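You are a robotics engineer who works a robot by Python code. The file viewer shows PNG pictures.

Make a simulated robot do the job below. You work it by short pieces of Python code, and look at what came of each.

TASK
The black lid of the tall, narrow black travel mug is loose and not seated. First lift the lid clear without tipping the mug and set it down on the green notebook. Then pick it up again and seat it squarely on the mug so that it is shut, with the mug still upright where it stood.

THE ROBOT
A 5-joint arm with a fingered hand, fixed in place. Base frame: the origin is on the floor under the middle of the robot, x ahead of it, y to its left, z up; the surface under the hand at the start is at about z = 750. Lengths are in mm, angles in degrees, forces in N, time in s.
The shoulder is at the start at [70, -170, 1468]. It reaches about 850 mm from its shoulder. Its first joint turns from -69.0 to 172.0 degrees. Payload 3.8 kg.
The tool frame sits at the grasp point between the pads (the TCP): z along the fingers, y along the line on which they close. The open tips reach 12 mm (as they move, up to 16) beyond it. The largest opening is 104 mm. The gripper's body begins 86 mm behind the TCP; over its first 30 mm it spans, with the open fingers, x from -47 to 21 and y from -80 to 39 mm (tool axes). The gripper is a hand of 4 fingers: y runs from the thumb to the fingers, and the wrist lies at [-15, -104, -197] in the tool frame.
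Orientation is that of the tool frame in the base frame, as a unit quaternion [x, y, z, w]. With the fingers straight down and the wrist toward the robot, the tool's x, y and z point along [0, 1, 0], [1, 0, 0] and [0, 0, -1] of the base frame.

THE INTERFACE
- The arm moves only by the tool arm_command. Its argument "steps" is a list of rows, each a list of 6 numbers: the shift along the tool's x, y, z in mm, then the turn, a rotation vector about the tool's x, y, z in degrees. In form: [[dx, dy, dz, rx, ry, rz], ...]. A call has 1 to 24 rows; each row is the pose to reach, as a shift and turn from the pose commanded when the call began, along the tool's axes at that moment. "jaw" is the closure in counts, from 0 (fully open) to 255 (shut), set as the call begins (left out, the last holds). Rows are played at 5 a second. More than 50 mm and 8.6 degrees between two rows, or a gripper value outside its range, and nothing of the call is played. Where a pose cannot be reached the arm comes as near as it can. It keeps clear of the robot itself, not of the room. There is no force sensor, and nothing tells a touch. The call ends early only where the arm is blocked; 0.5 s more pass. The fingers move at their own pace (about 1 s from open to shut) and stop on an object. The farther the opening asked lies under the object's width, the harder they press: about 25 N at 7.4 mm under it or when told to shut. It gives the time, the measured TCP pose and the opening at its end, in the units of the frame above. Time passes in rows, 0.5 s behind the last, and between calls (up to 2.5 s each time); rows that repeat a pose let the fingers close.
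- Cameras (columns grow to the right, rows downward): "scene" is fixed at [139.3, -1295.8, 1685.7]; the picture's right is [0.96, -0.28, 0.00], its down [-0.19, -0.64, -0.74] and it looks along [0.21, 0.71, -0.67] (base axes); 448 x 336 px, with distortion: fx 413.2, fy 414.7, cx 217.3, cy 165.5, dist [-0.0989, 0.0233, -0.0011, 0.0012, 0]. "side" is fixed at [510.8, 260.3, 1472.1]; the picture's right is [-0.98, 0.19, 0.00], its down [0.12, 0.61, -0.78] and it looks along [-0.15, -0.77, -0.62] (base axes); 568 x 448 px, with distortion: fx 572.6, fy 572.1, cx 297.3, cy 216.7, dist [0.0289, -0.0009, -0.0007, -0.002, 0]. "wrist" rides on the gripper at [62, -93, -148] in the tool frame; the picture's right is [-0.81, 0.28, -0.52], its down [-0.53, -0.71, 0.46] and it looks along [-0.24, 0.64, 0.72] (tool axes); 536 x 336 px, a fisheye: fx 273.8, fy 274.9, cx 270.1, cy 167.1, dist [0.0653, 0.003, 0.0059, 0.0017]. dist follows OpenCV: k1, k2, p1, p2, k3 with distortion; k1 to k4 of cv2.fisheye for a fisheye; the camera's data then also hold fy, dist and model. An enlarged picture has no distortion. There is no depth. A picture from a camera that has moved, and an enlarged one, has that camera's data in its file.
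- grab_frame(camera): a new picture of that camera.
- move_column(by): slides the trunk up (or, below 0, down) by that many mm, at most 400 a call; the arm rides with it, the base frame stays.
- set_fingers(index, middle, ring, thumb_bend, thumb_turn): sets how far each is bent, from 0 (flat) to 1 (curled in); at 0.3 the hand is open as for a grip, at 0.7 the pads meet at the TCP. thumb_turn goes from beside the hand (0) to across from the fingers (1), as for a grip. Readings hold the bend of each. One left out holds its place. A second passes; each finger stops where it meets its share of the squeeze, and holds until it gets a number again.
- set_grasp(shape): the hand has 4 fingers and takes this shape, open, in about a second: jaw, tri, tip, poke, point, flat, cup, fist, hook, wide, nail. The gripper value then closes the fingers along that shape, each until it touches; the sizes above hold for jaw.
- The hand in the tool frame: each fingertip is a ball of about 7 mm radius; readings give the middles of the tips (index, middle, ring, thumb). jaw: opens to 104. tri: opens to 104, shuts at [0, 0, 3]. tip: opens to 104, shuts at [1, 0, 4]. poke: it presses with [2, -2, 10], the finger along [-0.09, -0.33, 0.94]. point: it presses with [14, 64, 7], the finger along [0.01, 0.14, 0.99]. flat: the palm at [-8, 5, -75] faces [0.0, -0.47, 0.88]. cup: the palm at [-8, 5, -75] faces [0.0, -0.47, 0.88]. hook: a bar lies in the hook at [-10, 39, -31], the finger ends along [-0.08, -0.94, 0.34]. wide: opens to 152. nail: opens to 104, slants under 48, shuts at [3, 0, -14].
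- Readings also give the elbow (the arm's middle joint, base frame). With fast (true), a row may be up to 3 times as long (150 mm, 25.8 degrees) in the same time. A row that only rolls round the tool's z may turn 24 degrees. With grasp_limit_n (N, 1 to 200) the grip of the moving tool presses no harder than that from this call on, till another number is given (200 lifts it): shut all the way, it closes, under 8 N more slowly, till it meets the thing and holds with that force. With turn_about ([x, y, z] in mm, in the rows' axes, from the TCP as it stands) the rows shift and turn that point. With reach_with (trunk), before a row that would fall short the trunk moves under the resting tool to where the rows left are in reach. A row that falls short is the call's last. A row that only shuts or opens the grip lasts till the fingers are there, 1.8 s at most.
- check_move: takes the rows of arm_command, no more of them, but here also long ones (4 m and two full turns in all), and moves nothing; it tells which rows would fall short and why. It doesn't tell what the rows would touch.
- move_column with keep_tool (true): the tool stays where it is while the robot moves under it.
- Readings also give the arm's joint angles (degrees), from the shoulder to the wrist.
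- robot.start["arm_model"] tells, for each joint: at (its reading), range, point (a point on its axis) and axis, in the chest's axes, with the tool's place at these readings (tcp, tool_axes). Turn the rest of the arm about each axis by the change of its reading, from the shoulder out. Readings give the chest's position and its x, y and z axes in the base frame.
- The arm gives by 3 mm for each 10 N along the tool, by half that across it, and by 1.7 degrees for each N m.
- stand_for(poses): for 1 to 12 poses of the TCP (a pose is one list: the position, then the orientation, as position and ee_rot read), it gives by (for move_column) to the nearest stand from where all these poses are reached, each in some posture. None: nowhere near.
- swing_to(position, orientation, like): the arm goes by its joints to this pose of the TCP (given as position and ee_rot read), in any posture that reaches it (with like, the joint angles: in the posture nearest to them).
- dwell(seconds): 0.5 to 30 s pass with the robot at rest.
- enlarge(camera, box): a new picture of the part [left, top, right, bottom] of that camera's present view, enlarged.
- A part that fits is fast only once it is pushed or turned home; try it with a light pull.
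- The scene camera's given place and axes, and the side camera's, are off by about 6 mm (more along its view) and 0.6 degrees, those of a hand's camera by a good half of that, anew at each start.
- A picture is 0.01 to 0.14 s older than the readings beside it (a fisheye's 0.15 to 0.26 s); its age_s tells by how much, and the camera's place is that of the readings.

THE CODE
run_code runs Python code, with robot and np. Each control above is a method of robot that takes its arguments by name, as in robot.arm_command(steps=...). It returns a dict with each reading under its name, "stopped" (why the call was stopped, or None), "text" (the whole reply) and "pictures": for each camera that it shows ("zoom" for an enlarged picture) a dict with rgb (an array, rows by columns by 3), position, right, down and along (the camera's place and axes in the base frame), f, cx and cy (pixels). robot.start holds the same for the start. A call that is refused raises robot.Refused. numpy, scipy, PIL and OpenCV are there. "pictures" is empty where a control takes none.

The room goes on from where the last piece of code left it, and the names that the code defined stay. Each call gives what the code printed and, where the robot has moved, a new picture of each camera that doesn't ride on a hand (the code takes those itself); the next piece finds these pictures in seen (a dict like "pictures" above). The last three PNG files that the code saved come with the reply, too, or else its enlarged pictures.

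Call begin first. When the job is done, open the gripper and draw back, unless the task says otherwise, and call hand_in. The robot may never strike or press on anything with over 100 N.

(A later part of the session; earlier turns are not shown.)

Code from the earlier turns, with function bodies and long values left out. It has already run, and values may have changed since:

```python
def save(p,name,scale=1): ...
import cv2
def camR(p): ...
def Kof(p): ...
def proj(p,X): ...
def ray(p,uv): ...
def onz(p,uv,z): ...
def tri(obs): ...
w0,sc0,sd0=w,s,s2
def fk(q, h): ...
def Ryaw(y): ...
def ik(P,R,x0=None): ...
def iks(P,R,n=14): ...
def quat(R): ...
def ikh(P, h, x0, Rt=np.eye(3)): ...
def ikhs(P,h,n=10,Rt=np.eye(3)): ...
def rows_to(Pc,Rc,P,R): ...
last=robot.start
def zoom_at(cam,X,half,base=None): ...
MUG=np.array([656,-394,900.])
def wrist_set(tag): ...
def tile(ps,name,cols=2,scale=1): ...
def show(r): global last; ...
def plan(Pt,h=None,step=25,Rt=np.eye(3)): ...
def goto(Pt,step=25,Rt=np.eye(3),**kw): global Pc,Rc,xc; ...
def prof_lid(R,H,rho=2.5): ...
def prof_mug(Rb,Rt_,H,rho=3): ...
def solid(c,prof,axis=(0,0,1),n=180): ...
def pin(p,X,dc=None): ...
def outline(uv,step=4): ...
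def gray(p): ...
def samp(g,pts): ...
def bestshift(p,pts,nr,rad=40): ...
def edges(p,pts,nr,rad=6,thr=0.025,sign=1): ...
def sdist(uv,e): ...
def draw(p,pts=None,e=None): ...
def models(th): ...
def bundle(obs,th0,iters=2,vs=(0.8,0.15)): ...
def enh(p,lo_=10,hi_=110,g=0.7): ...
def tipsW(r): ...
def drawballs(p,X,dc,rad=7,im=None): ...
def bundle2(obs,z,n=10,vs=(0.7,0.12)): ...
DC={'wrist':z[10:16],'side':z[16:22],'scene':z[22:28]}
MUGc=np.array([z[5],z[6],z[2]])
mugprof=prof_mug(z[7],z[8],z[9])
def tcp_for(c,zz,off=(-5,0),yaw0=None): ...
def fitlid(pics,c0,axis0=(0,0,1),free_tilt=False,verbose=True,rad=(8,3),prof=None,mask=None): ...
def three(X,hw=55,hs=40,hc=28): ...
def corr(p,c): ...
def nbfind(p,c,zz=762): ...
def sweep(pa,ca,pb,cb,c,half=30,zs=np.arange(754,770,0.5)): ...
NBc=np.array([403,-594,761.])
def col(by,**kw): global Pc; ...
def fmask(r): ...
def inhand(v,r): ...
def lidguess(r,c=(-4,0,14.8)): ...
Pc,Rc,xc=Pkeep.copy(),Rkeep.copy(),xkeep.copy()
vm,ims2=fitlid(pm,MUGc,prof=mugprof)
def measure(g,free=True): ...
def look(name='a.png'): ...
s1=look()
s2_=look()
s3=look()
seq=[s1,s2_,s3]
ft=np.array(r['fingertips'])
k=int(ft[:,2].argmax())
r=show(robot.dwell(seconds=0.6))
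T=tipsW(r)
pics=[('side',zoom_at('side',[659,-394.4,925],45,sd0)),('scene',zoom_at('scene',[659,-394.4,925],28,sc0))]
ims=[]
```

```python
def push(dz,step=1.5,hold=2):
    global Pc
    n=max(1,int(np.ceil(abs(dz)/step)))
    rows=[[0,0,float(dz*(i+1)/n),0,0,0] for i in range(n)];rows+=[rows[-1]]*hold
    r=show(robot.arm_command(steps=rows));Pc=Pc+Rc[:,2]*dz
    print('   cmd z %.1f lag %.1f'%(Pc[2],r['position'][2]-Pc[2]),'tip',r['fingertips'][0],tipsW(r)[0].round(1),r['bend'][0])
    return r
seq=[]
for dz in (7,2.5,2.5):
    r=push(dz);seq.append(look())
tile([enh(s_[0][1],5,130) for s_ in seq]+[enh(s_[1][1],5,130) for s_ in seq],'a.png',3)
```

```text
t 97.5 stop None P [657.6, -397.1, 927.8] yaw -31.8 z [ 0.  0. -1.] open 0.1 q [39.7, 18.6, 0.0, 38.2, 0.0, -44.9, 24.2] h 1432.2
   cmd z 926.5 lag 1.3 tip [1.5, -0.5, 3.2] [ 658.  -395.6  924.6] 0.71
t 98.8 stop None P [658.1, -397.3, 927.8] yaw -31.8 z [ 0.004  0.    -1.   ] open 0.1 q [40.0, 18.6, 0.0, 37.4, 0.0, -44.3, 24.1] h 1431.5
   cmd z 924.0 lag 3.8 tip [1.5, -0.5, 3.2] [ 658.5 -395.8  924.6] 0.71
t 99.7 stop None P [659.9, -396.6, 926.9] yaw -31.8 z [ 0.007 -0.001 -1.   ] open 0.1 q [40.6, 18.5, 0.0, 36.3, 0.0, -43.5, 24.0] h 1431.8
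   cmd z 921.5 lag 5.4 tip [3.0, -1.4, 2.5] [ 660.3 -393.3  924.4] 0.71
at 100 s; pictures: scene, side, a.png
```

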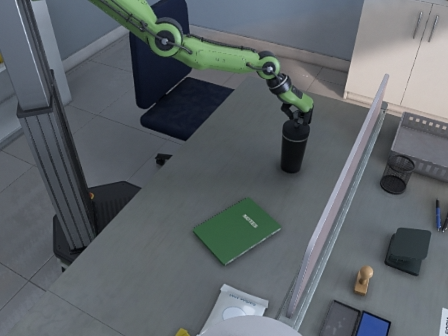

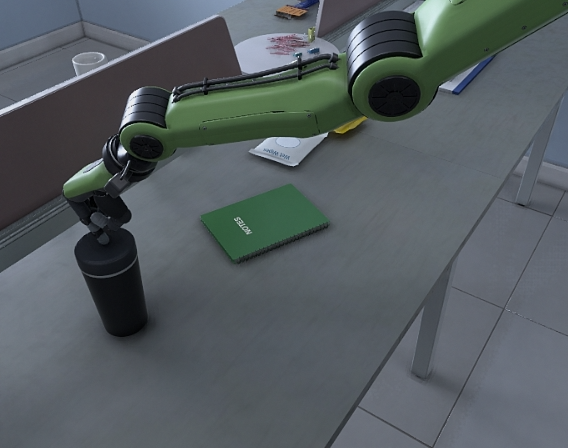

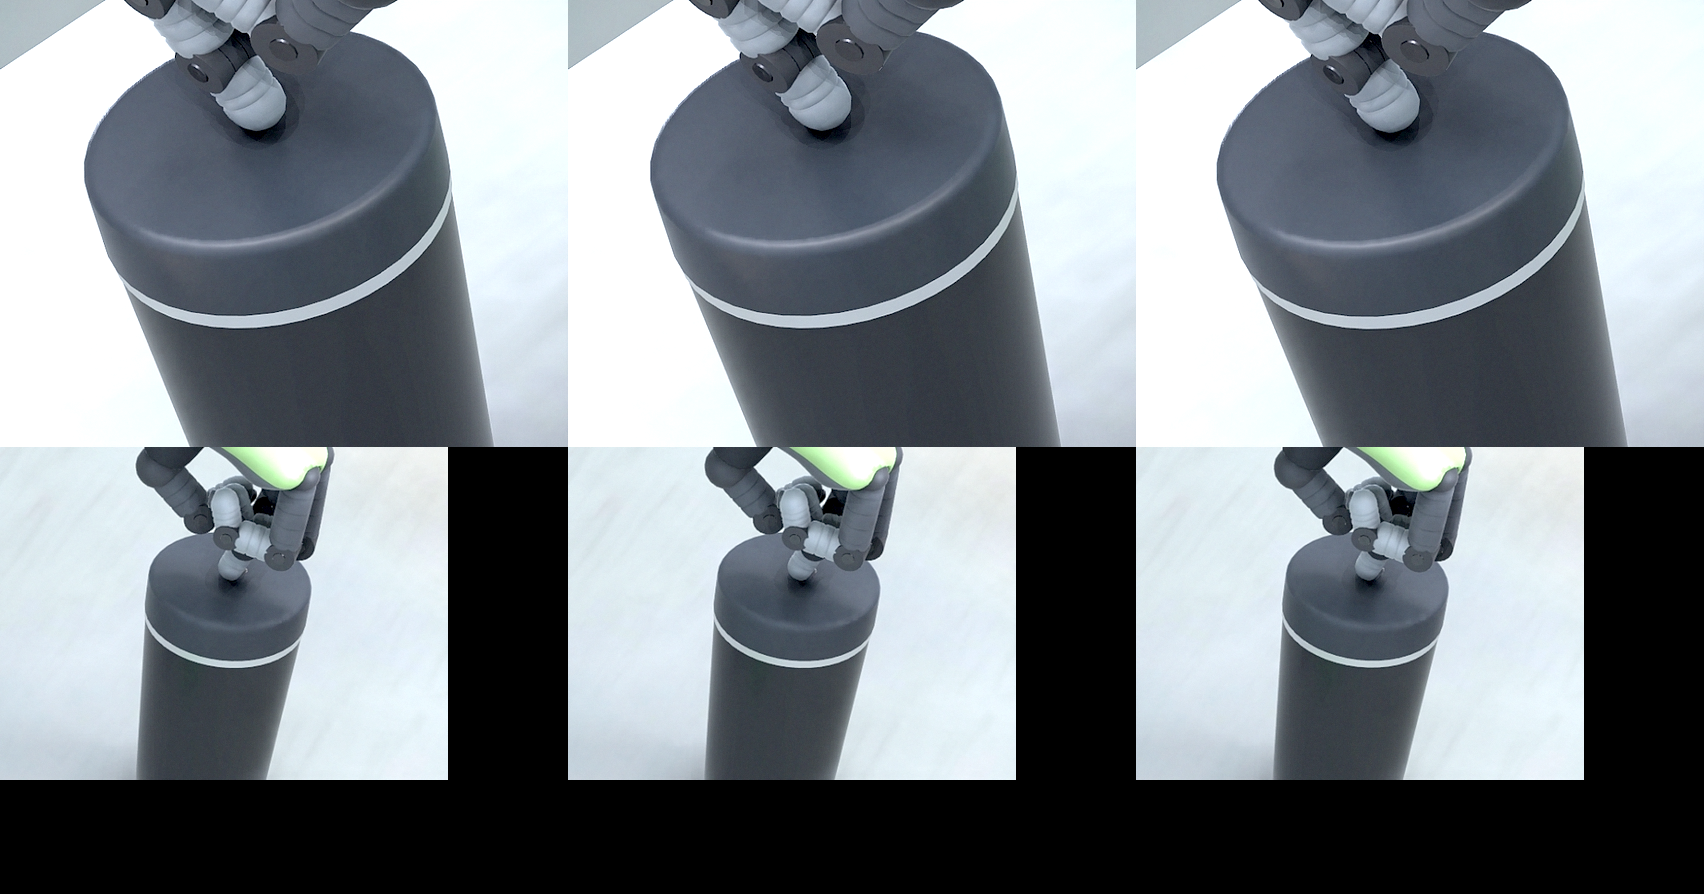

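```python
def push2(dW,n=3,hold=2):
    global Pc
    dW=np.array(dW,float);dt=Rc.T@dW
    rows=[[float(a) for a in dt*(i+1)/n]+[0,0,0] for i in range(n)];rows+=[rows[-1]]*hold
    r=show(robot.arm_command(steps=rows));Pc=Pc+dW
    print('   cmd z %.1f lag %.1f'%(Pc[2],r['position'][2]-Pc[2]),'tip',r['fingertips'][0],tipsW(r)[0].round(1),r['bend'][0])
    return r
seq=[]
r=push2([-1,0,-3]);seq.append(look())
if r['stopped'] is None:
    r=push2([-0.7,0,-3],hold=4);seq.append(look())
r=push2([1.7,0,13],n=6);r=col(45);r=show(robot.dwell(seconds=0.8));seq.append(look())
v,ims,pics=measure(np.array([659.1,-394.4,894.4]),free=False)
tile([enh(s_[0][1],5,130) for s_ in seq]+[enh(s_[1][1],5,130) for s_ in seq],'a.png',len(seq))
```

```text
t 100.8 stop None P [659.5, -396.4, 926.7] yaw -31.8 z [ 0.013  0.001 -1.   ] open 0.1 q [40.4, 18.5, 0.0, 36.3, 0.0, -43.1, 24.1] h 1431.7
   cmd z 918.5 lag 8.2 tip [3.0, -1.4, 2.5] [ 659.9 -393.1  924.2] 0.71
t 102.7 stop None P [660.3, -396.4, 926.8] yaw -31.9 z [ 0.018  0.001 -1.   ] open 0.1 q [40.8, 18.5, 0.0, 35.4, 0.0, -42.3, 24.0] h 1432.2
   cmd z 915.5 lag 11.3 tip [1.6, 1.0, 2.5] [ 662.  -395.6  924.3] 0.72
t 104.8 stop None P [658.5, -398.3, 927.9] yaw -31.8 z [-0.001  0.002 -1.   ] open 0.1 q [39.6, 18.6, 0.0, 38.6, 0.0, -45.3, 24.2] h 1432.6
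   cmd z 928.5 lag -0.6 tip [2.8, 0.1, 3.3] [ 660.1 -396.   924.6] 0.71
t 105.9 stop None P [658.2, -397.0, 972.7] yaw -31.8 z [-0.001  0.002 -1.   ] open 0.1 q [39.4, 18.6, 0.0, 38.9, 0.0, -45.5, 24.2] h 1476.4
   dh 43.8 err [ 0.1  0.9 -0.8]
t 106.7 stop None P [658.0, -397.0, 973.2] yaw -31.8 z [-0.001  0.002 -1.   ] open 0.1 q [39.5, 18.7, 0.0, 39.0, 0.0, -45.5, 24.2] h 1476.4
fit [ 659.9 -393.3  894.9] tilt [0. 0.] med 0.25
offset from mug axis [0.8 1.1] gap 0.6
at 107 s; pictures: scene, side, a.png
```

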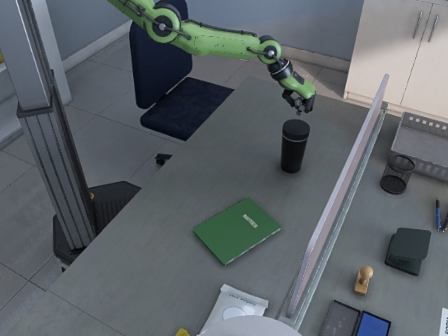

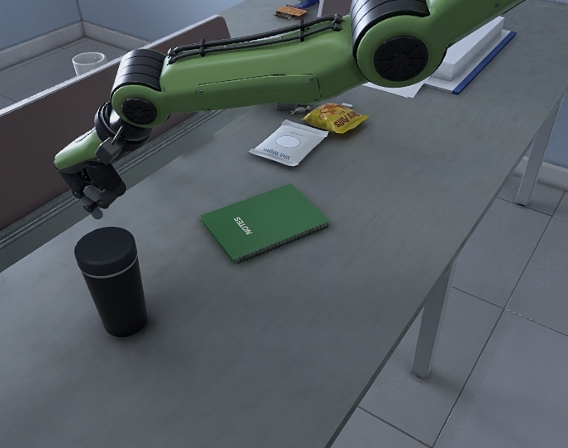

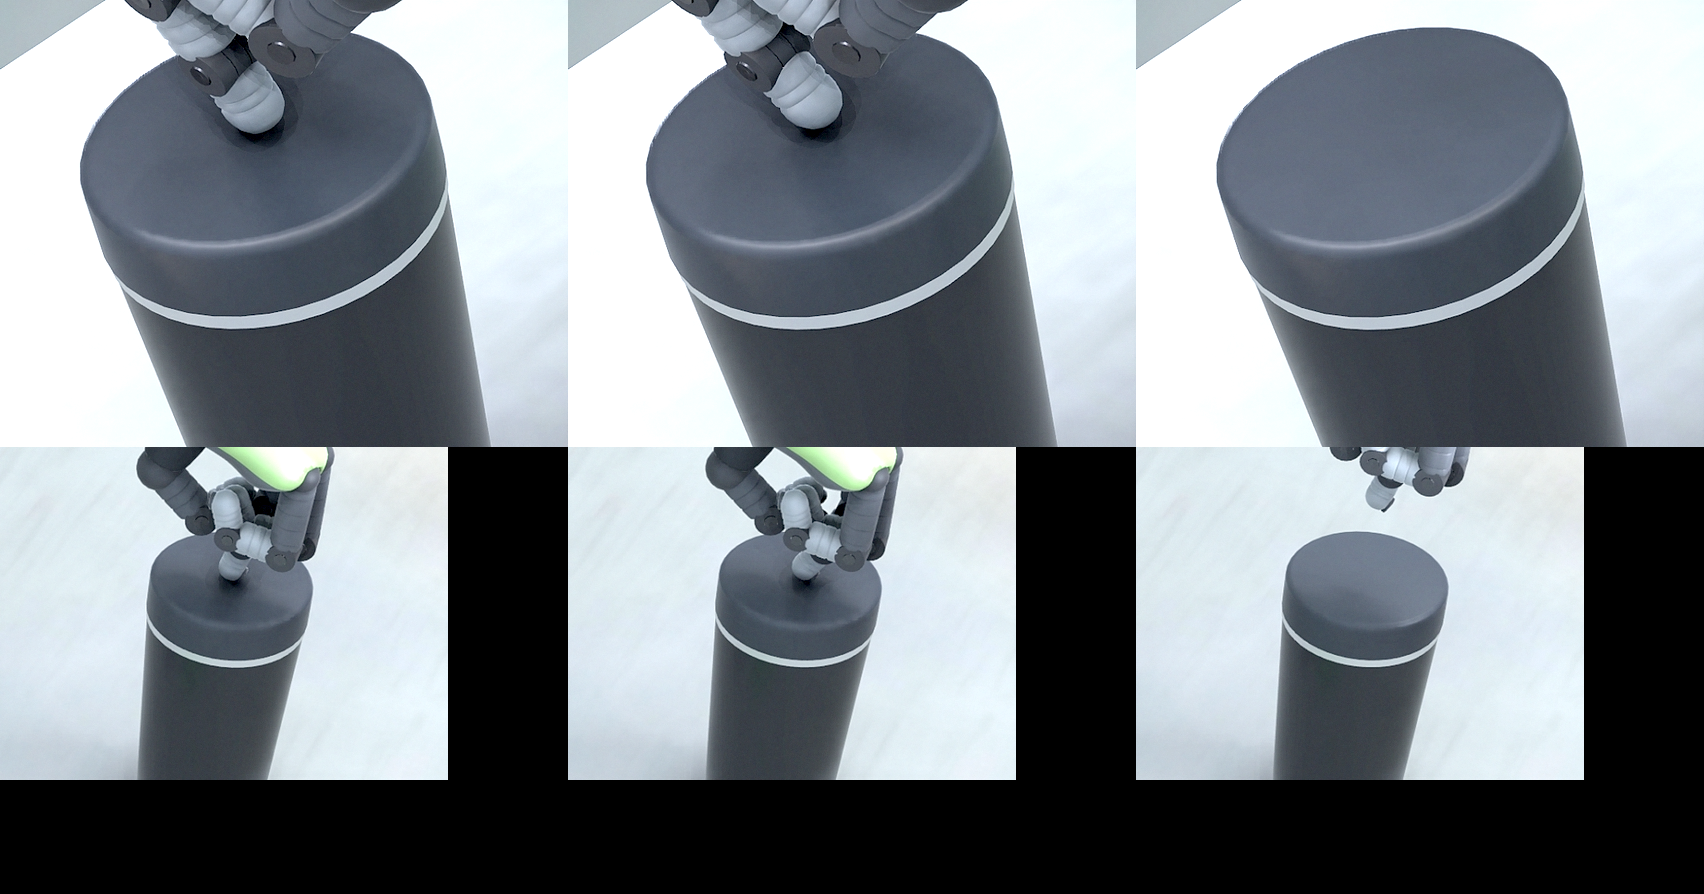

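```python
pm=[('side',zoom_at('side',MUG-[0,0,65],65,sd0)),('scene',zoom_at('scene',MUG-[0,0,65],36,sc0))]
def lowmask(c,p,e):
    uv=pin(p,np.array([[659,-394,860.]]),DC[c])[0];return e[:,1]>uv[1]
vm2,ims2=fitlid(pm,vm[:3],prof=mugprof,mask=lowmask)
LID3=v[:3].copy()
r=show(robot.set_grasp(shape='jaw'))
r=show(robot.arm_command(steps=[[0]*6]*3,jaw=0));print(r['fingertips'])
r=goto(tcp_for(LID3,Pc[2],(-6,0)))
r=col(-45)
r=show(robot.dwell(seconds=0.5))
T=tipsW(r);print(T.round(1),np.linalg.norm(T[:,:2]-LID3[:2],axis=1).round(1))
tile(ims2,'a.png')
```

```text
fit [ 659.8 -393.7  750.7] tilt [0. 0.] med 0.22
t 107.6 stop None P [658.1, -397.0, 973.1] yaw -31.8 z [-0.001  0.002 -1.   ] open 96.7 q [39.5, 18.7, 0.0, 38.9, 0.0, -45.5, 24.2] h 1476.4
t 108.5 stop None P [658.0, -396.9, 973.1] yaw -31.8 z [-0.001  0.002 -1.   ] open 96.8 q [39.4, 18.7, 0.0, 39.0, 0.0, -45.5, 24.2] h 1476.4
[[6.0, 58.2, 3.0], [-10.6, 59.2, 3.9], [-26.9, 58.8, 0.6], [0.8, -59.7, 1.0]]
t 109.2 stop None P [661.5, -386.3, 971.5] yaw -30.4 z [-0.002 -0.001 -1.   ] open 96.8 q [40.0, 17.9, 0.0, 38.4, 0.0, -45.1, 22.9] h 1477.4
   err [-1.4  1.8 -2. ] [-0.06  0.1   0.09]
t 110.5 stop None P [661.9, -388.3, 927.6] yaw -30.4 z [ 0.  0. -1.] open 96.8 q [40.0, 17.8, 0.0, 38.1, 0.0, -44.9, 23.0] h 1431.9
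   dh -45.5 err [-1.  -0.2 -0.9]
t 111.0 stop None P [662.0, -388.3, 927.3] yaw -30.4 z [ 0.  0. -1.] open 96.8 q [40.0, 17.8, 0.0, 38.1, 0.0, -44.8, 23.0] h 1431.9
[[ 715.2 -412.6  924.3]
 [ 707.7 -427.4  923.4]
 [ 699.1 -441.3  926.7]
 [ 610.9 -357.4  926.3]] [58.6 58.7 62.  60.7]
at 111 s; pictures: scene, side, a.png
```

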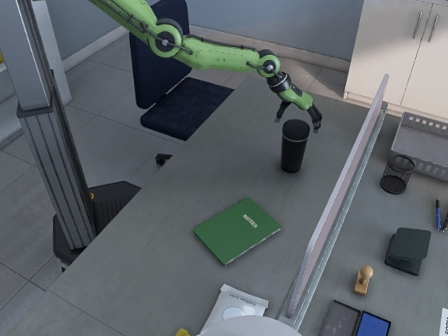

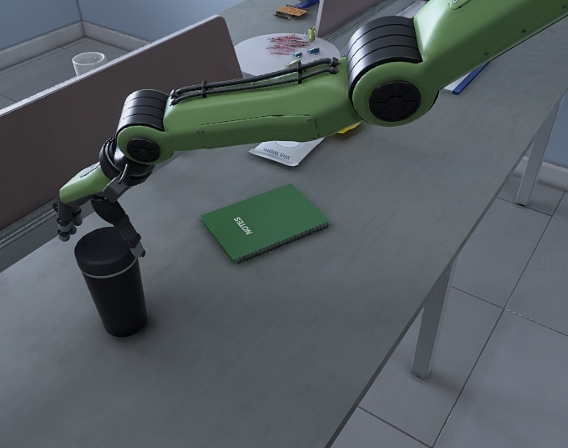

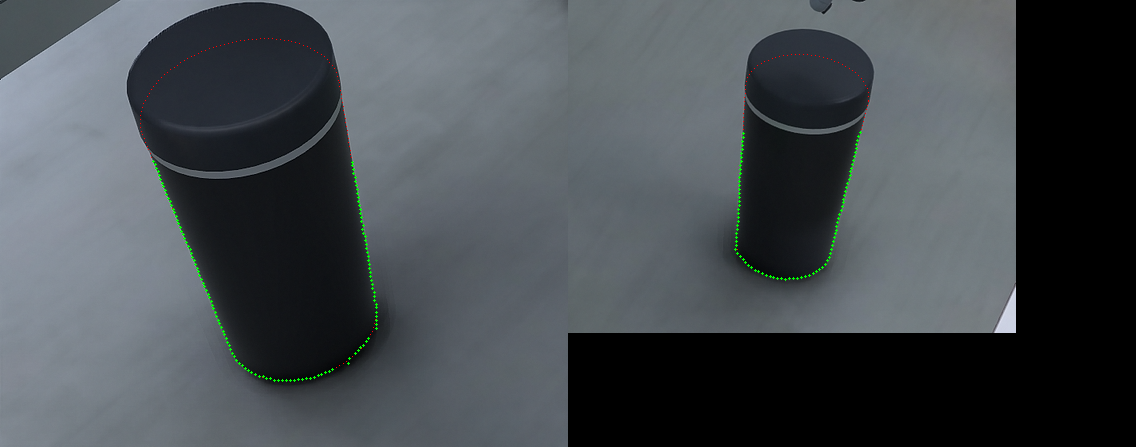

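```python
vm=vm2
r=goto(Pc+[0.8,-0.5,0])
r=col(910.5-last['position'][2])
r=show(robot.dwell(seconds=0.5));s0=look()
r=show(robot.arm_command(steps=[[0]*6]*4,jaw=255,grasp_limit_n=10));print(r['fingertips'])
r=show(robot.dwell(seconds=0.6));s1=look()
r=push2([0,0,3.5],n=4,hold=2);s2_=look()
seq=[s0,s1,s2_]
tile([enh(s_[0][1],5,130) for s_ in seq]+[enh(s_[1][1],5,130) for s_ in seq],'a.png',len(seq))
pm=[('side',zoom_at('side',MUG-[0,0,65],65,sd0)),('scene',zoom_at('scene',MUG-[0,0,65],36,sc0))]
vm3,ims2=fitlid(pm,vm[:3],prof=mugprof,mask=lowmask)
```

```text
t 113.5 stop None P [662.8, -387.9, 928.5] yaw -30.4 z [ 0.  0. -1.] open 96.8 q [40.4, 17.8, 0.0, 37.6, 0.0, -44.7, 22.9] h 1431.9
   err [-0.9  0.7  0. ] [0.   0.   0.09]
t 114.5 stop None P [661.2, -387.7, 909.9] yaw -30.4 z [-0.002  0.003 -1.   ] open 96.8 q [40.7, 17.8, 0.0, 36.7, 0.0, -44.0, 22.8] h 1414.4
   dh -17.5 err [-2.5  0.9 -0.6]
t 115.1 stop None P [661.4, -387.6, 909.8] yaw -30.4 z [-0.002  0.003 -1.   ] open 96.8 q [40.6, 17.8, 0.0, 36.7, 0.0, -44.0, 22.8] h 1414.4
t 116.9 stop None P [661.2, -387.5, 909.9] yaw -30.4 z [-0.002  0.003 -1.   ] open 79.2 q [40.6, 17.8, 0.0, 36.7, 0.0, -44.0, 22.8] h 1414.4
[[6.4, 46.4, 3.7], [-11.5, 47.6, 3.5], [-27.4, 42.3, 0.3], [-0.8, -45.0, 3.2]]
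t 117.5 stop None P [661.5, -387.5, 909.8] yaw -30.3 z [-0.002  0.003 -1.   ] open 78.0 q [40.6, 17.8, 0.0, 36.8, 0.0, -44.0, 22.8] h 1414.4
t 118.8 stop None P [662.7, -387.9, 911.4] yaw -30.4 z [-0.004  0.002 -1.   ] open 78.1 q [40.3, 17.8, 0.0, 37.9, 0.0, -44.9, 22.9] h 1414.7
   cmd z 914.0 lag -2.6 tip [6.4, 46.4, 3.7] [ 705.9 -405.9  907.5] 0.4
fit [ 659.2 -394.   749. ] tilt [0. 0.] med 0.47
at 119 s; pictures: scene, side, a.png
```

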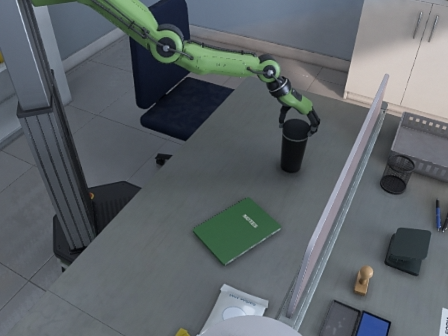

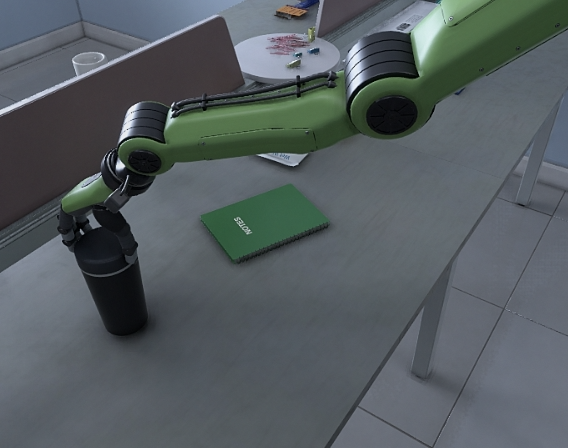

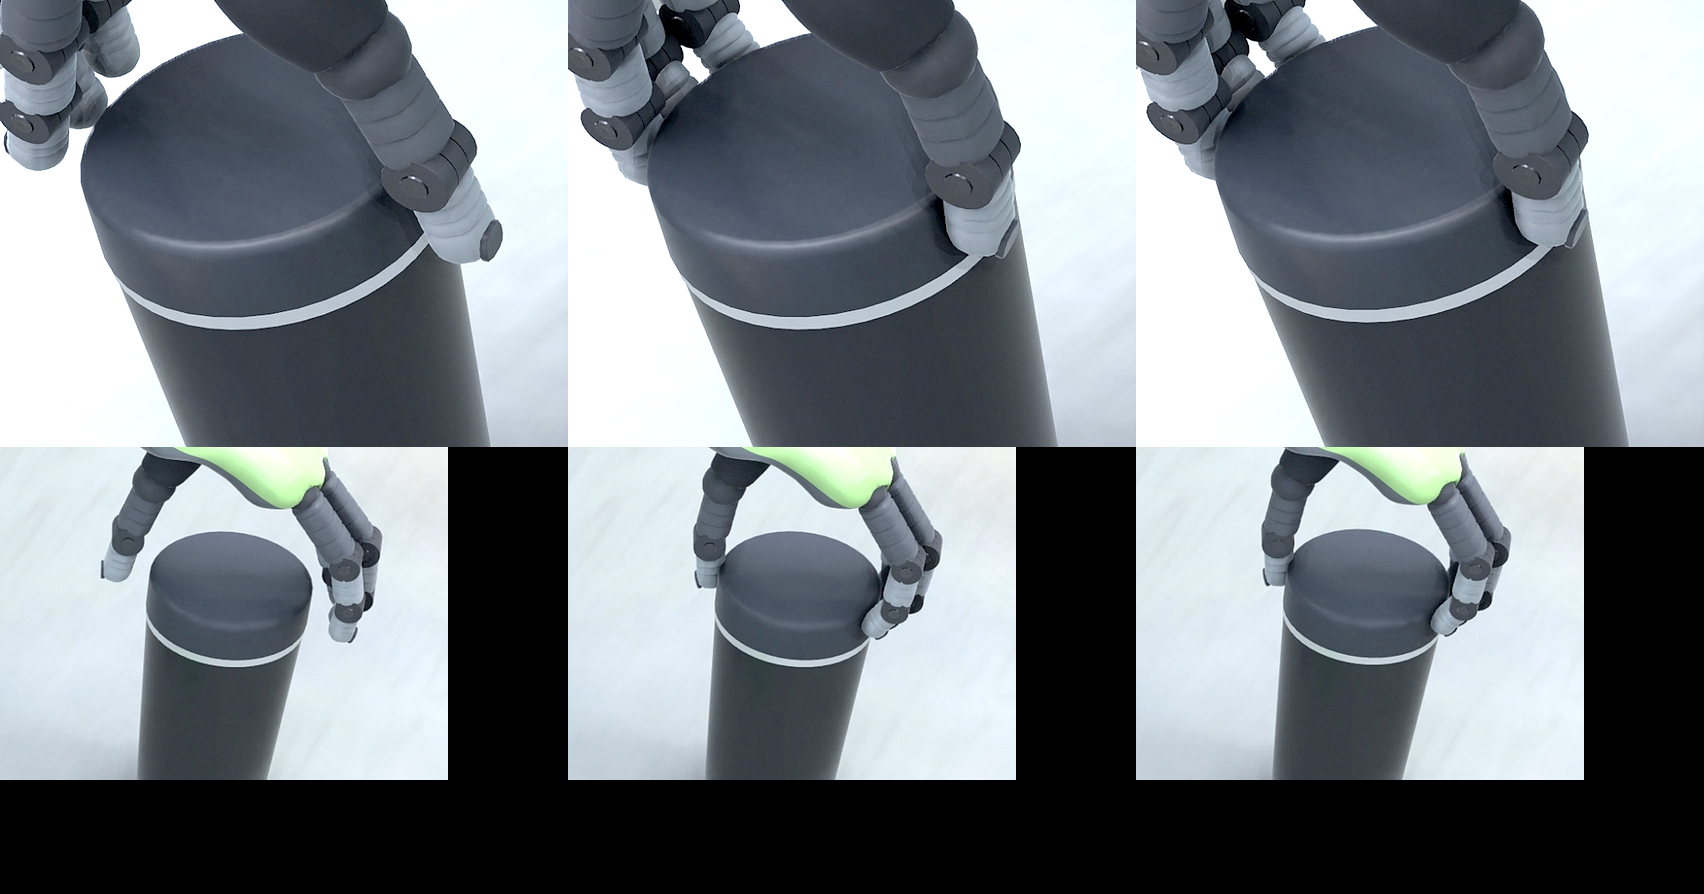

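```python
r=push2([0,0,-4.2],n=5,hold=2);s0=look()
r=show(robot.arm_command(steps=[[0]*6]*6,jaw=0));print(r['fingertips']);s1=look()
r=col(60)
r=goto([520,-370,1000],step=20)
r=goto([420,-370,990],step=20)
r=show(robot.dwell(seconds=2));s2_=look()
pm=[('side',zoom_at('side',MUG-[0,0,60],68,sd0)),('scene',zoom_at('scene',MUG-[0,0,60],36,sc0))]
vm,ims2=fitlid(pm,vm[:3],prof=mugprof,mask=lowmask)
v,ims,pics=measure(np.array([vm[0],vm[1],894.9]),free=True)
print('mug moved',(vm[:3]-MUGc).round(1))
pa=zoom_at('scene',NBc,48,sc0);pb=zoom_at('side',NBc,65,sd0)
print(nbfind(pa,'scene',760),nbfind(pb,'side',760))
seq=[s0,s1,s2_]
tile([enh(s_[0][1],5,130) for s_ in seq]+[enh(s_[1][1],5,130) for s_ in seq],'a.png',len(seq))
tile([pm[0][1],pm[1][1],zoom_at('wrist',MUG-[0,0,50],70)],'b.png',3)
```

```text
t 120.3 stop None P [662.8, -388.4, 907.4] yaw -30.4 z [-0.002  0.003 -1.   ] open 76.8 q [40.7, 17.8, 0.0, 36.6, 0.0, -44.0, 22.8] h 1414.8
   cmd z 909.8 lag -2.4 tip [6.4, 46.4, 3.7] [ 706.  -406.4  903.6] 0.4
t 122.5 stop None P [662.7, -388.7, 907.1] yaw -30.4 z [-0.001  0.002 -1.   ] open 101.2 q [40.7, 17.8, 0.0, 36.4, 0.0, -43.9, 22.8] h 1414.7
[[6.5, 59.0, 3.3], [-11.5, 59.1, 3.8], [-26.4, 59.8, -0.6], [-0.3, -60.4, 2.0]]
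t 123.8 stop None P [662.3, -387.6, 968.2] yaw -30.4 z [-0.001  0.002 -1.   ] open 101.2 q [40.5, 17.8, 0.0, 37.1, 0.0, -44.3, 22.8] h 1473.8
   dh 59.1 err [-1.4  1.  -1.6]
t 126.0 stop None P [519.7, -369.7, 999.5] yaw -39.4 z [-0.004 -0.002 -1.   ] open 101.2 q [8.4, 24.0, 0.0, 92.5, 0.0, -72.6, 41.9] h 1473.7
   err [-0.3  0.3 -0.5] [-0.1   0.21  0.07]
t 127.8 stop None P [417.5, -370.3, 989.4] yaw -43.5 z [ 0.003 -0.001 -1.   ] open 101.2 q [-9.8, 30.3, 0.0, 109.0, 0.0, -74.4, 55.5] h 1473.7
   err [-2.5 -0.3 -0.6] [-0.06 -0.15  0.42]
t 129.8 stop None P [417.6, -370.1, 989.2] yaw -43.5 z [ 0.001 -0.002 -1.   ] open 101.2 q [-9.8, 30.3, 0.0, 108.9, 0.0, -74.4, 55.4] h 1473.7
fit [ 659.2 -394.3  750.7] tilt [0. 0.] med 0.23
fit [ 659.3 -394.   894.9] tilt [0.18 0.01] med 0.25
offset from mug axis [0.  0.4] gap 0.4
mug moved [0.1 0.2 0.1]
(array([ 402.2, -596.3]), array([213.9, 153.4]), 20.4) (array([ 403.5, -592.6]), array([213.8, 159.2]), 20.5)
at 130 s; pictures: scene, side, a.png, b.png
```

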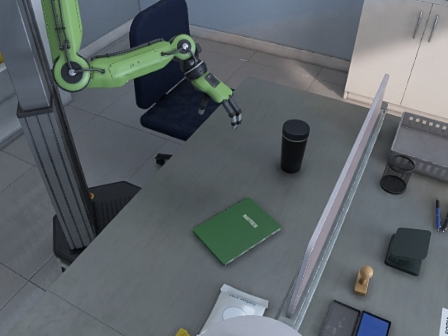

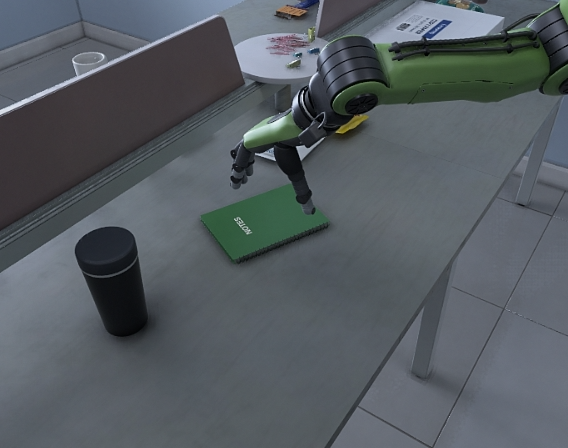

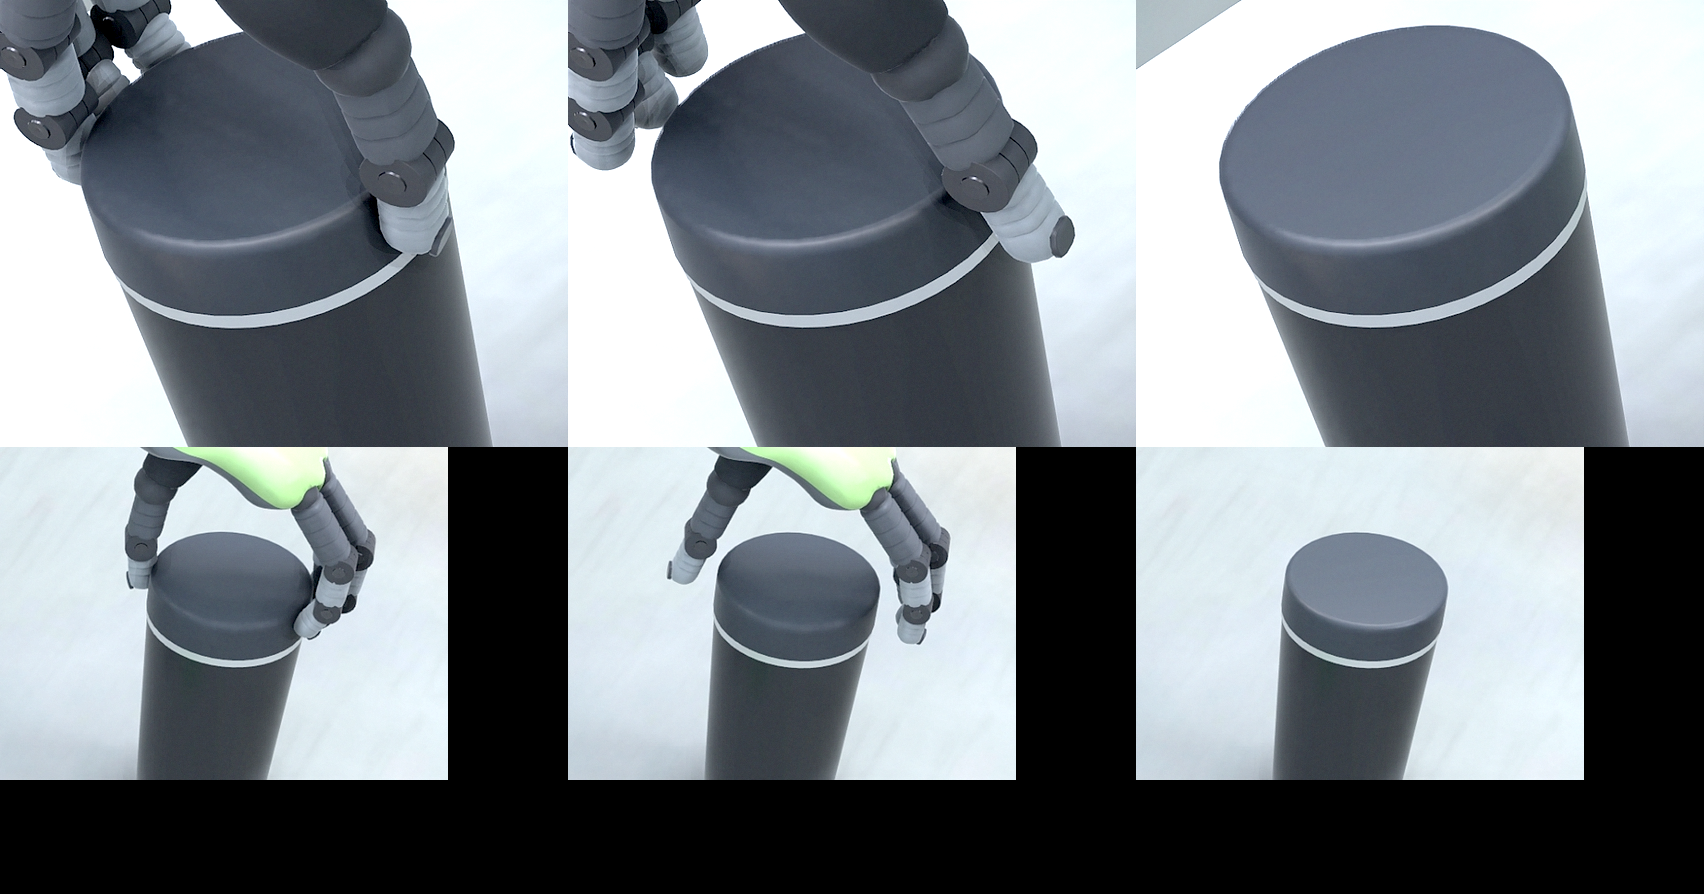

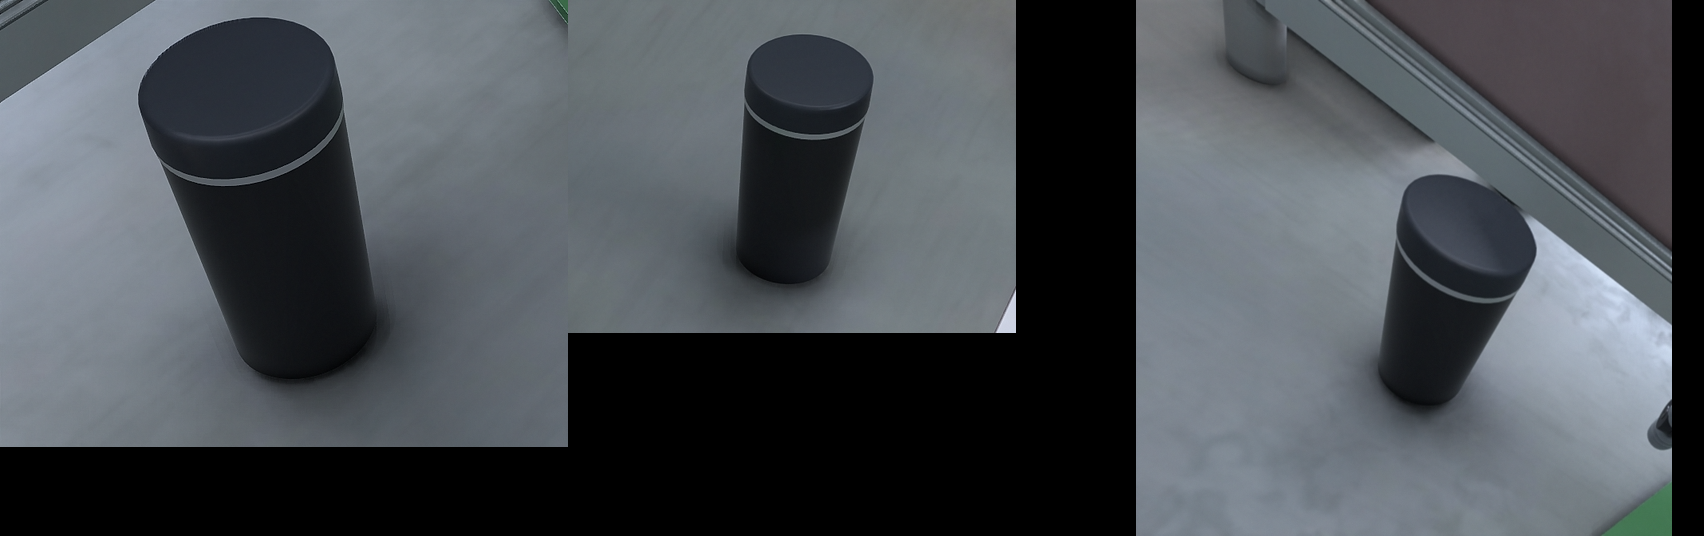

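Request:
hand_in()

```text
Handed in.
```

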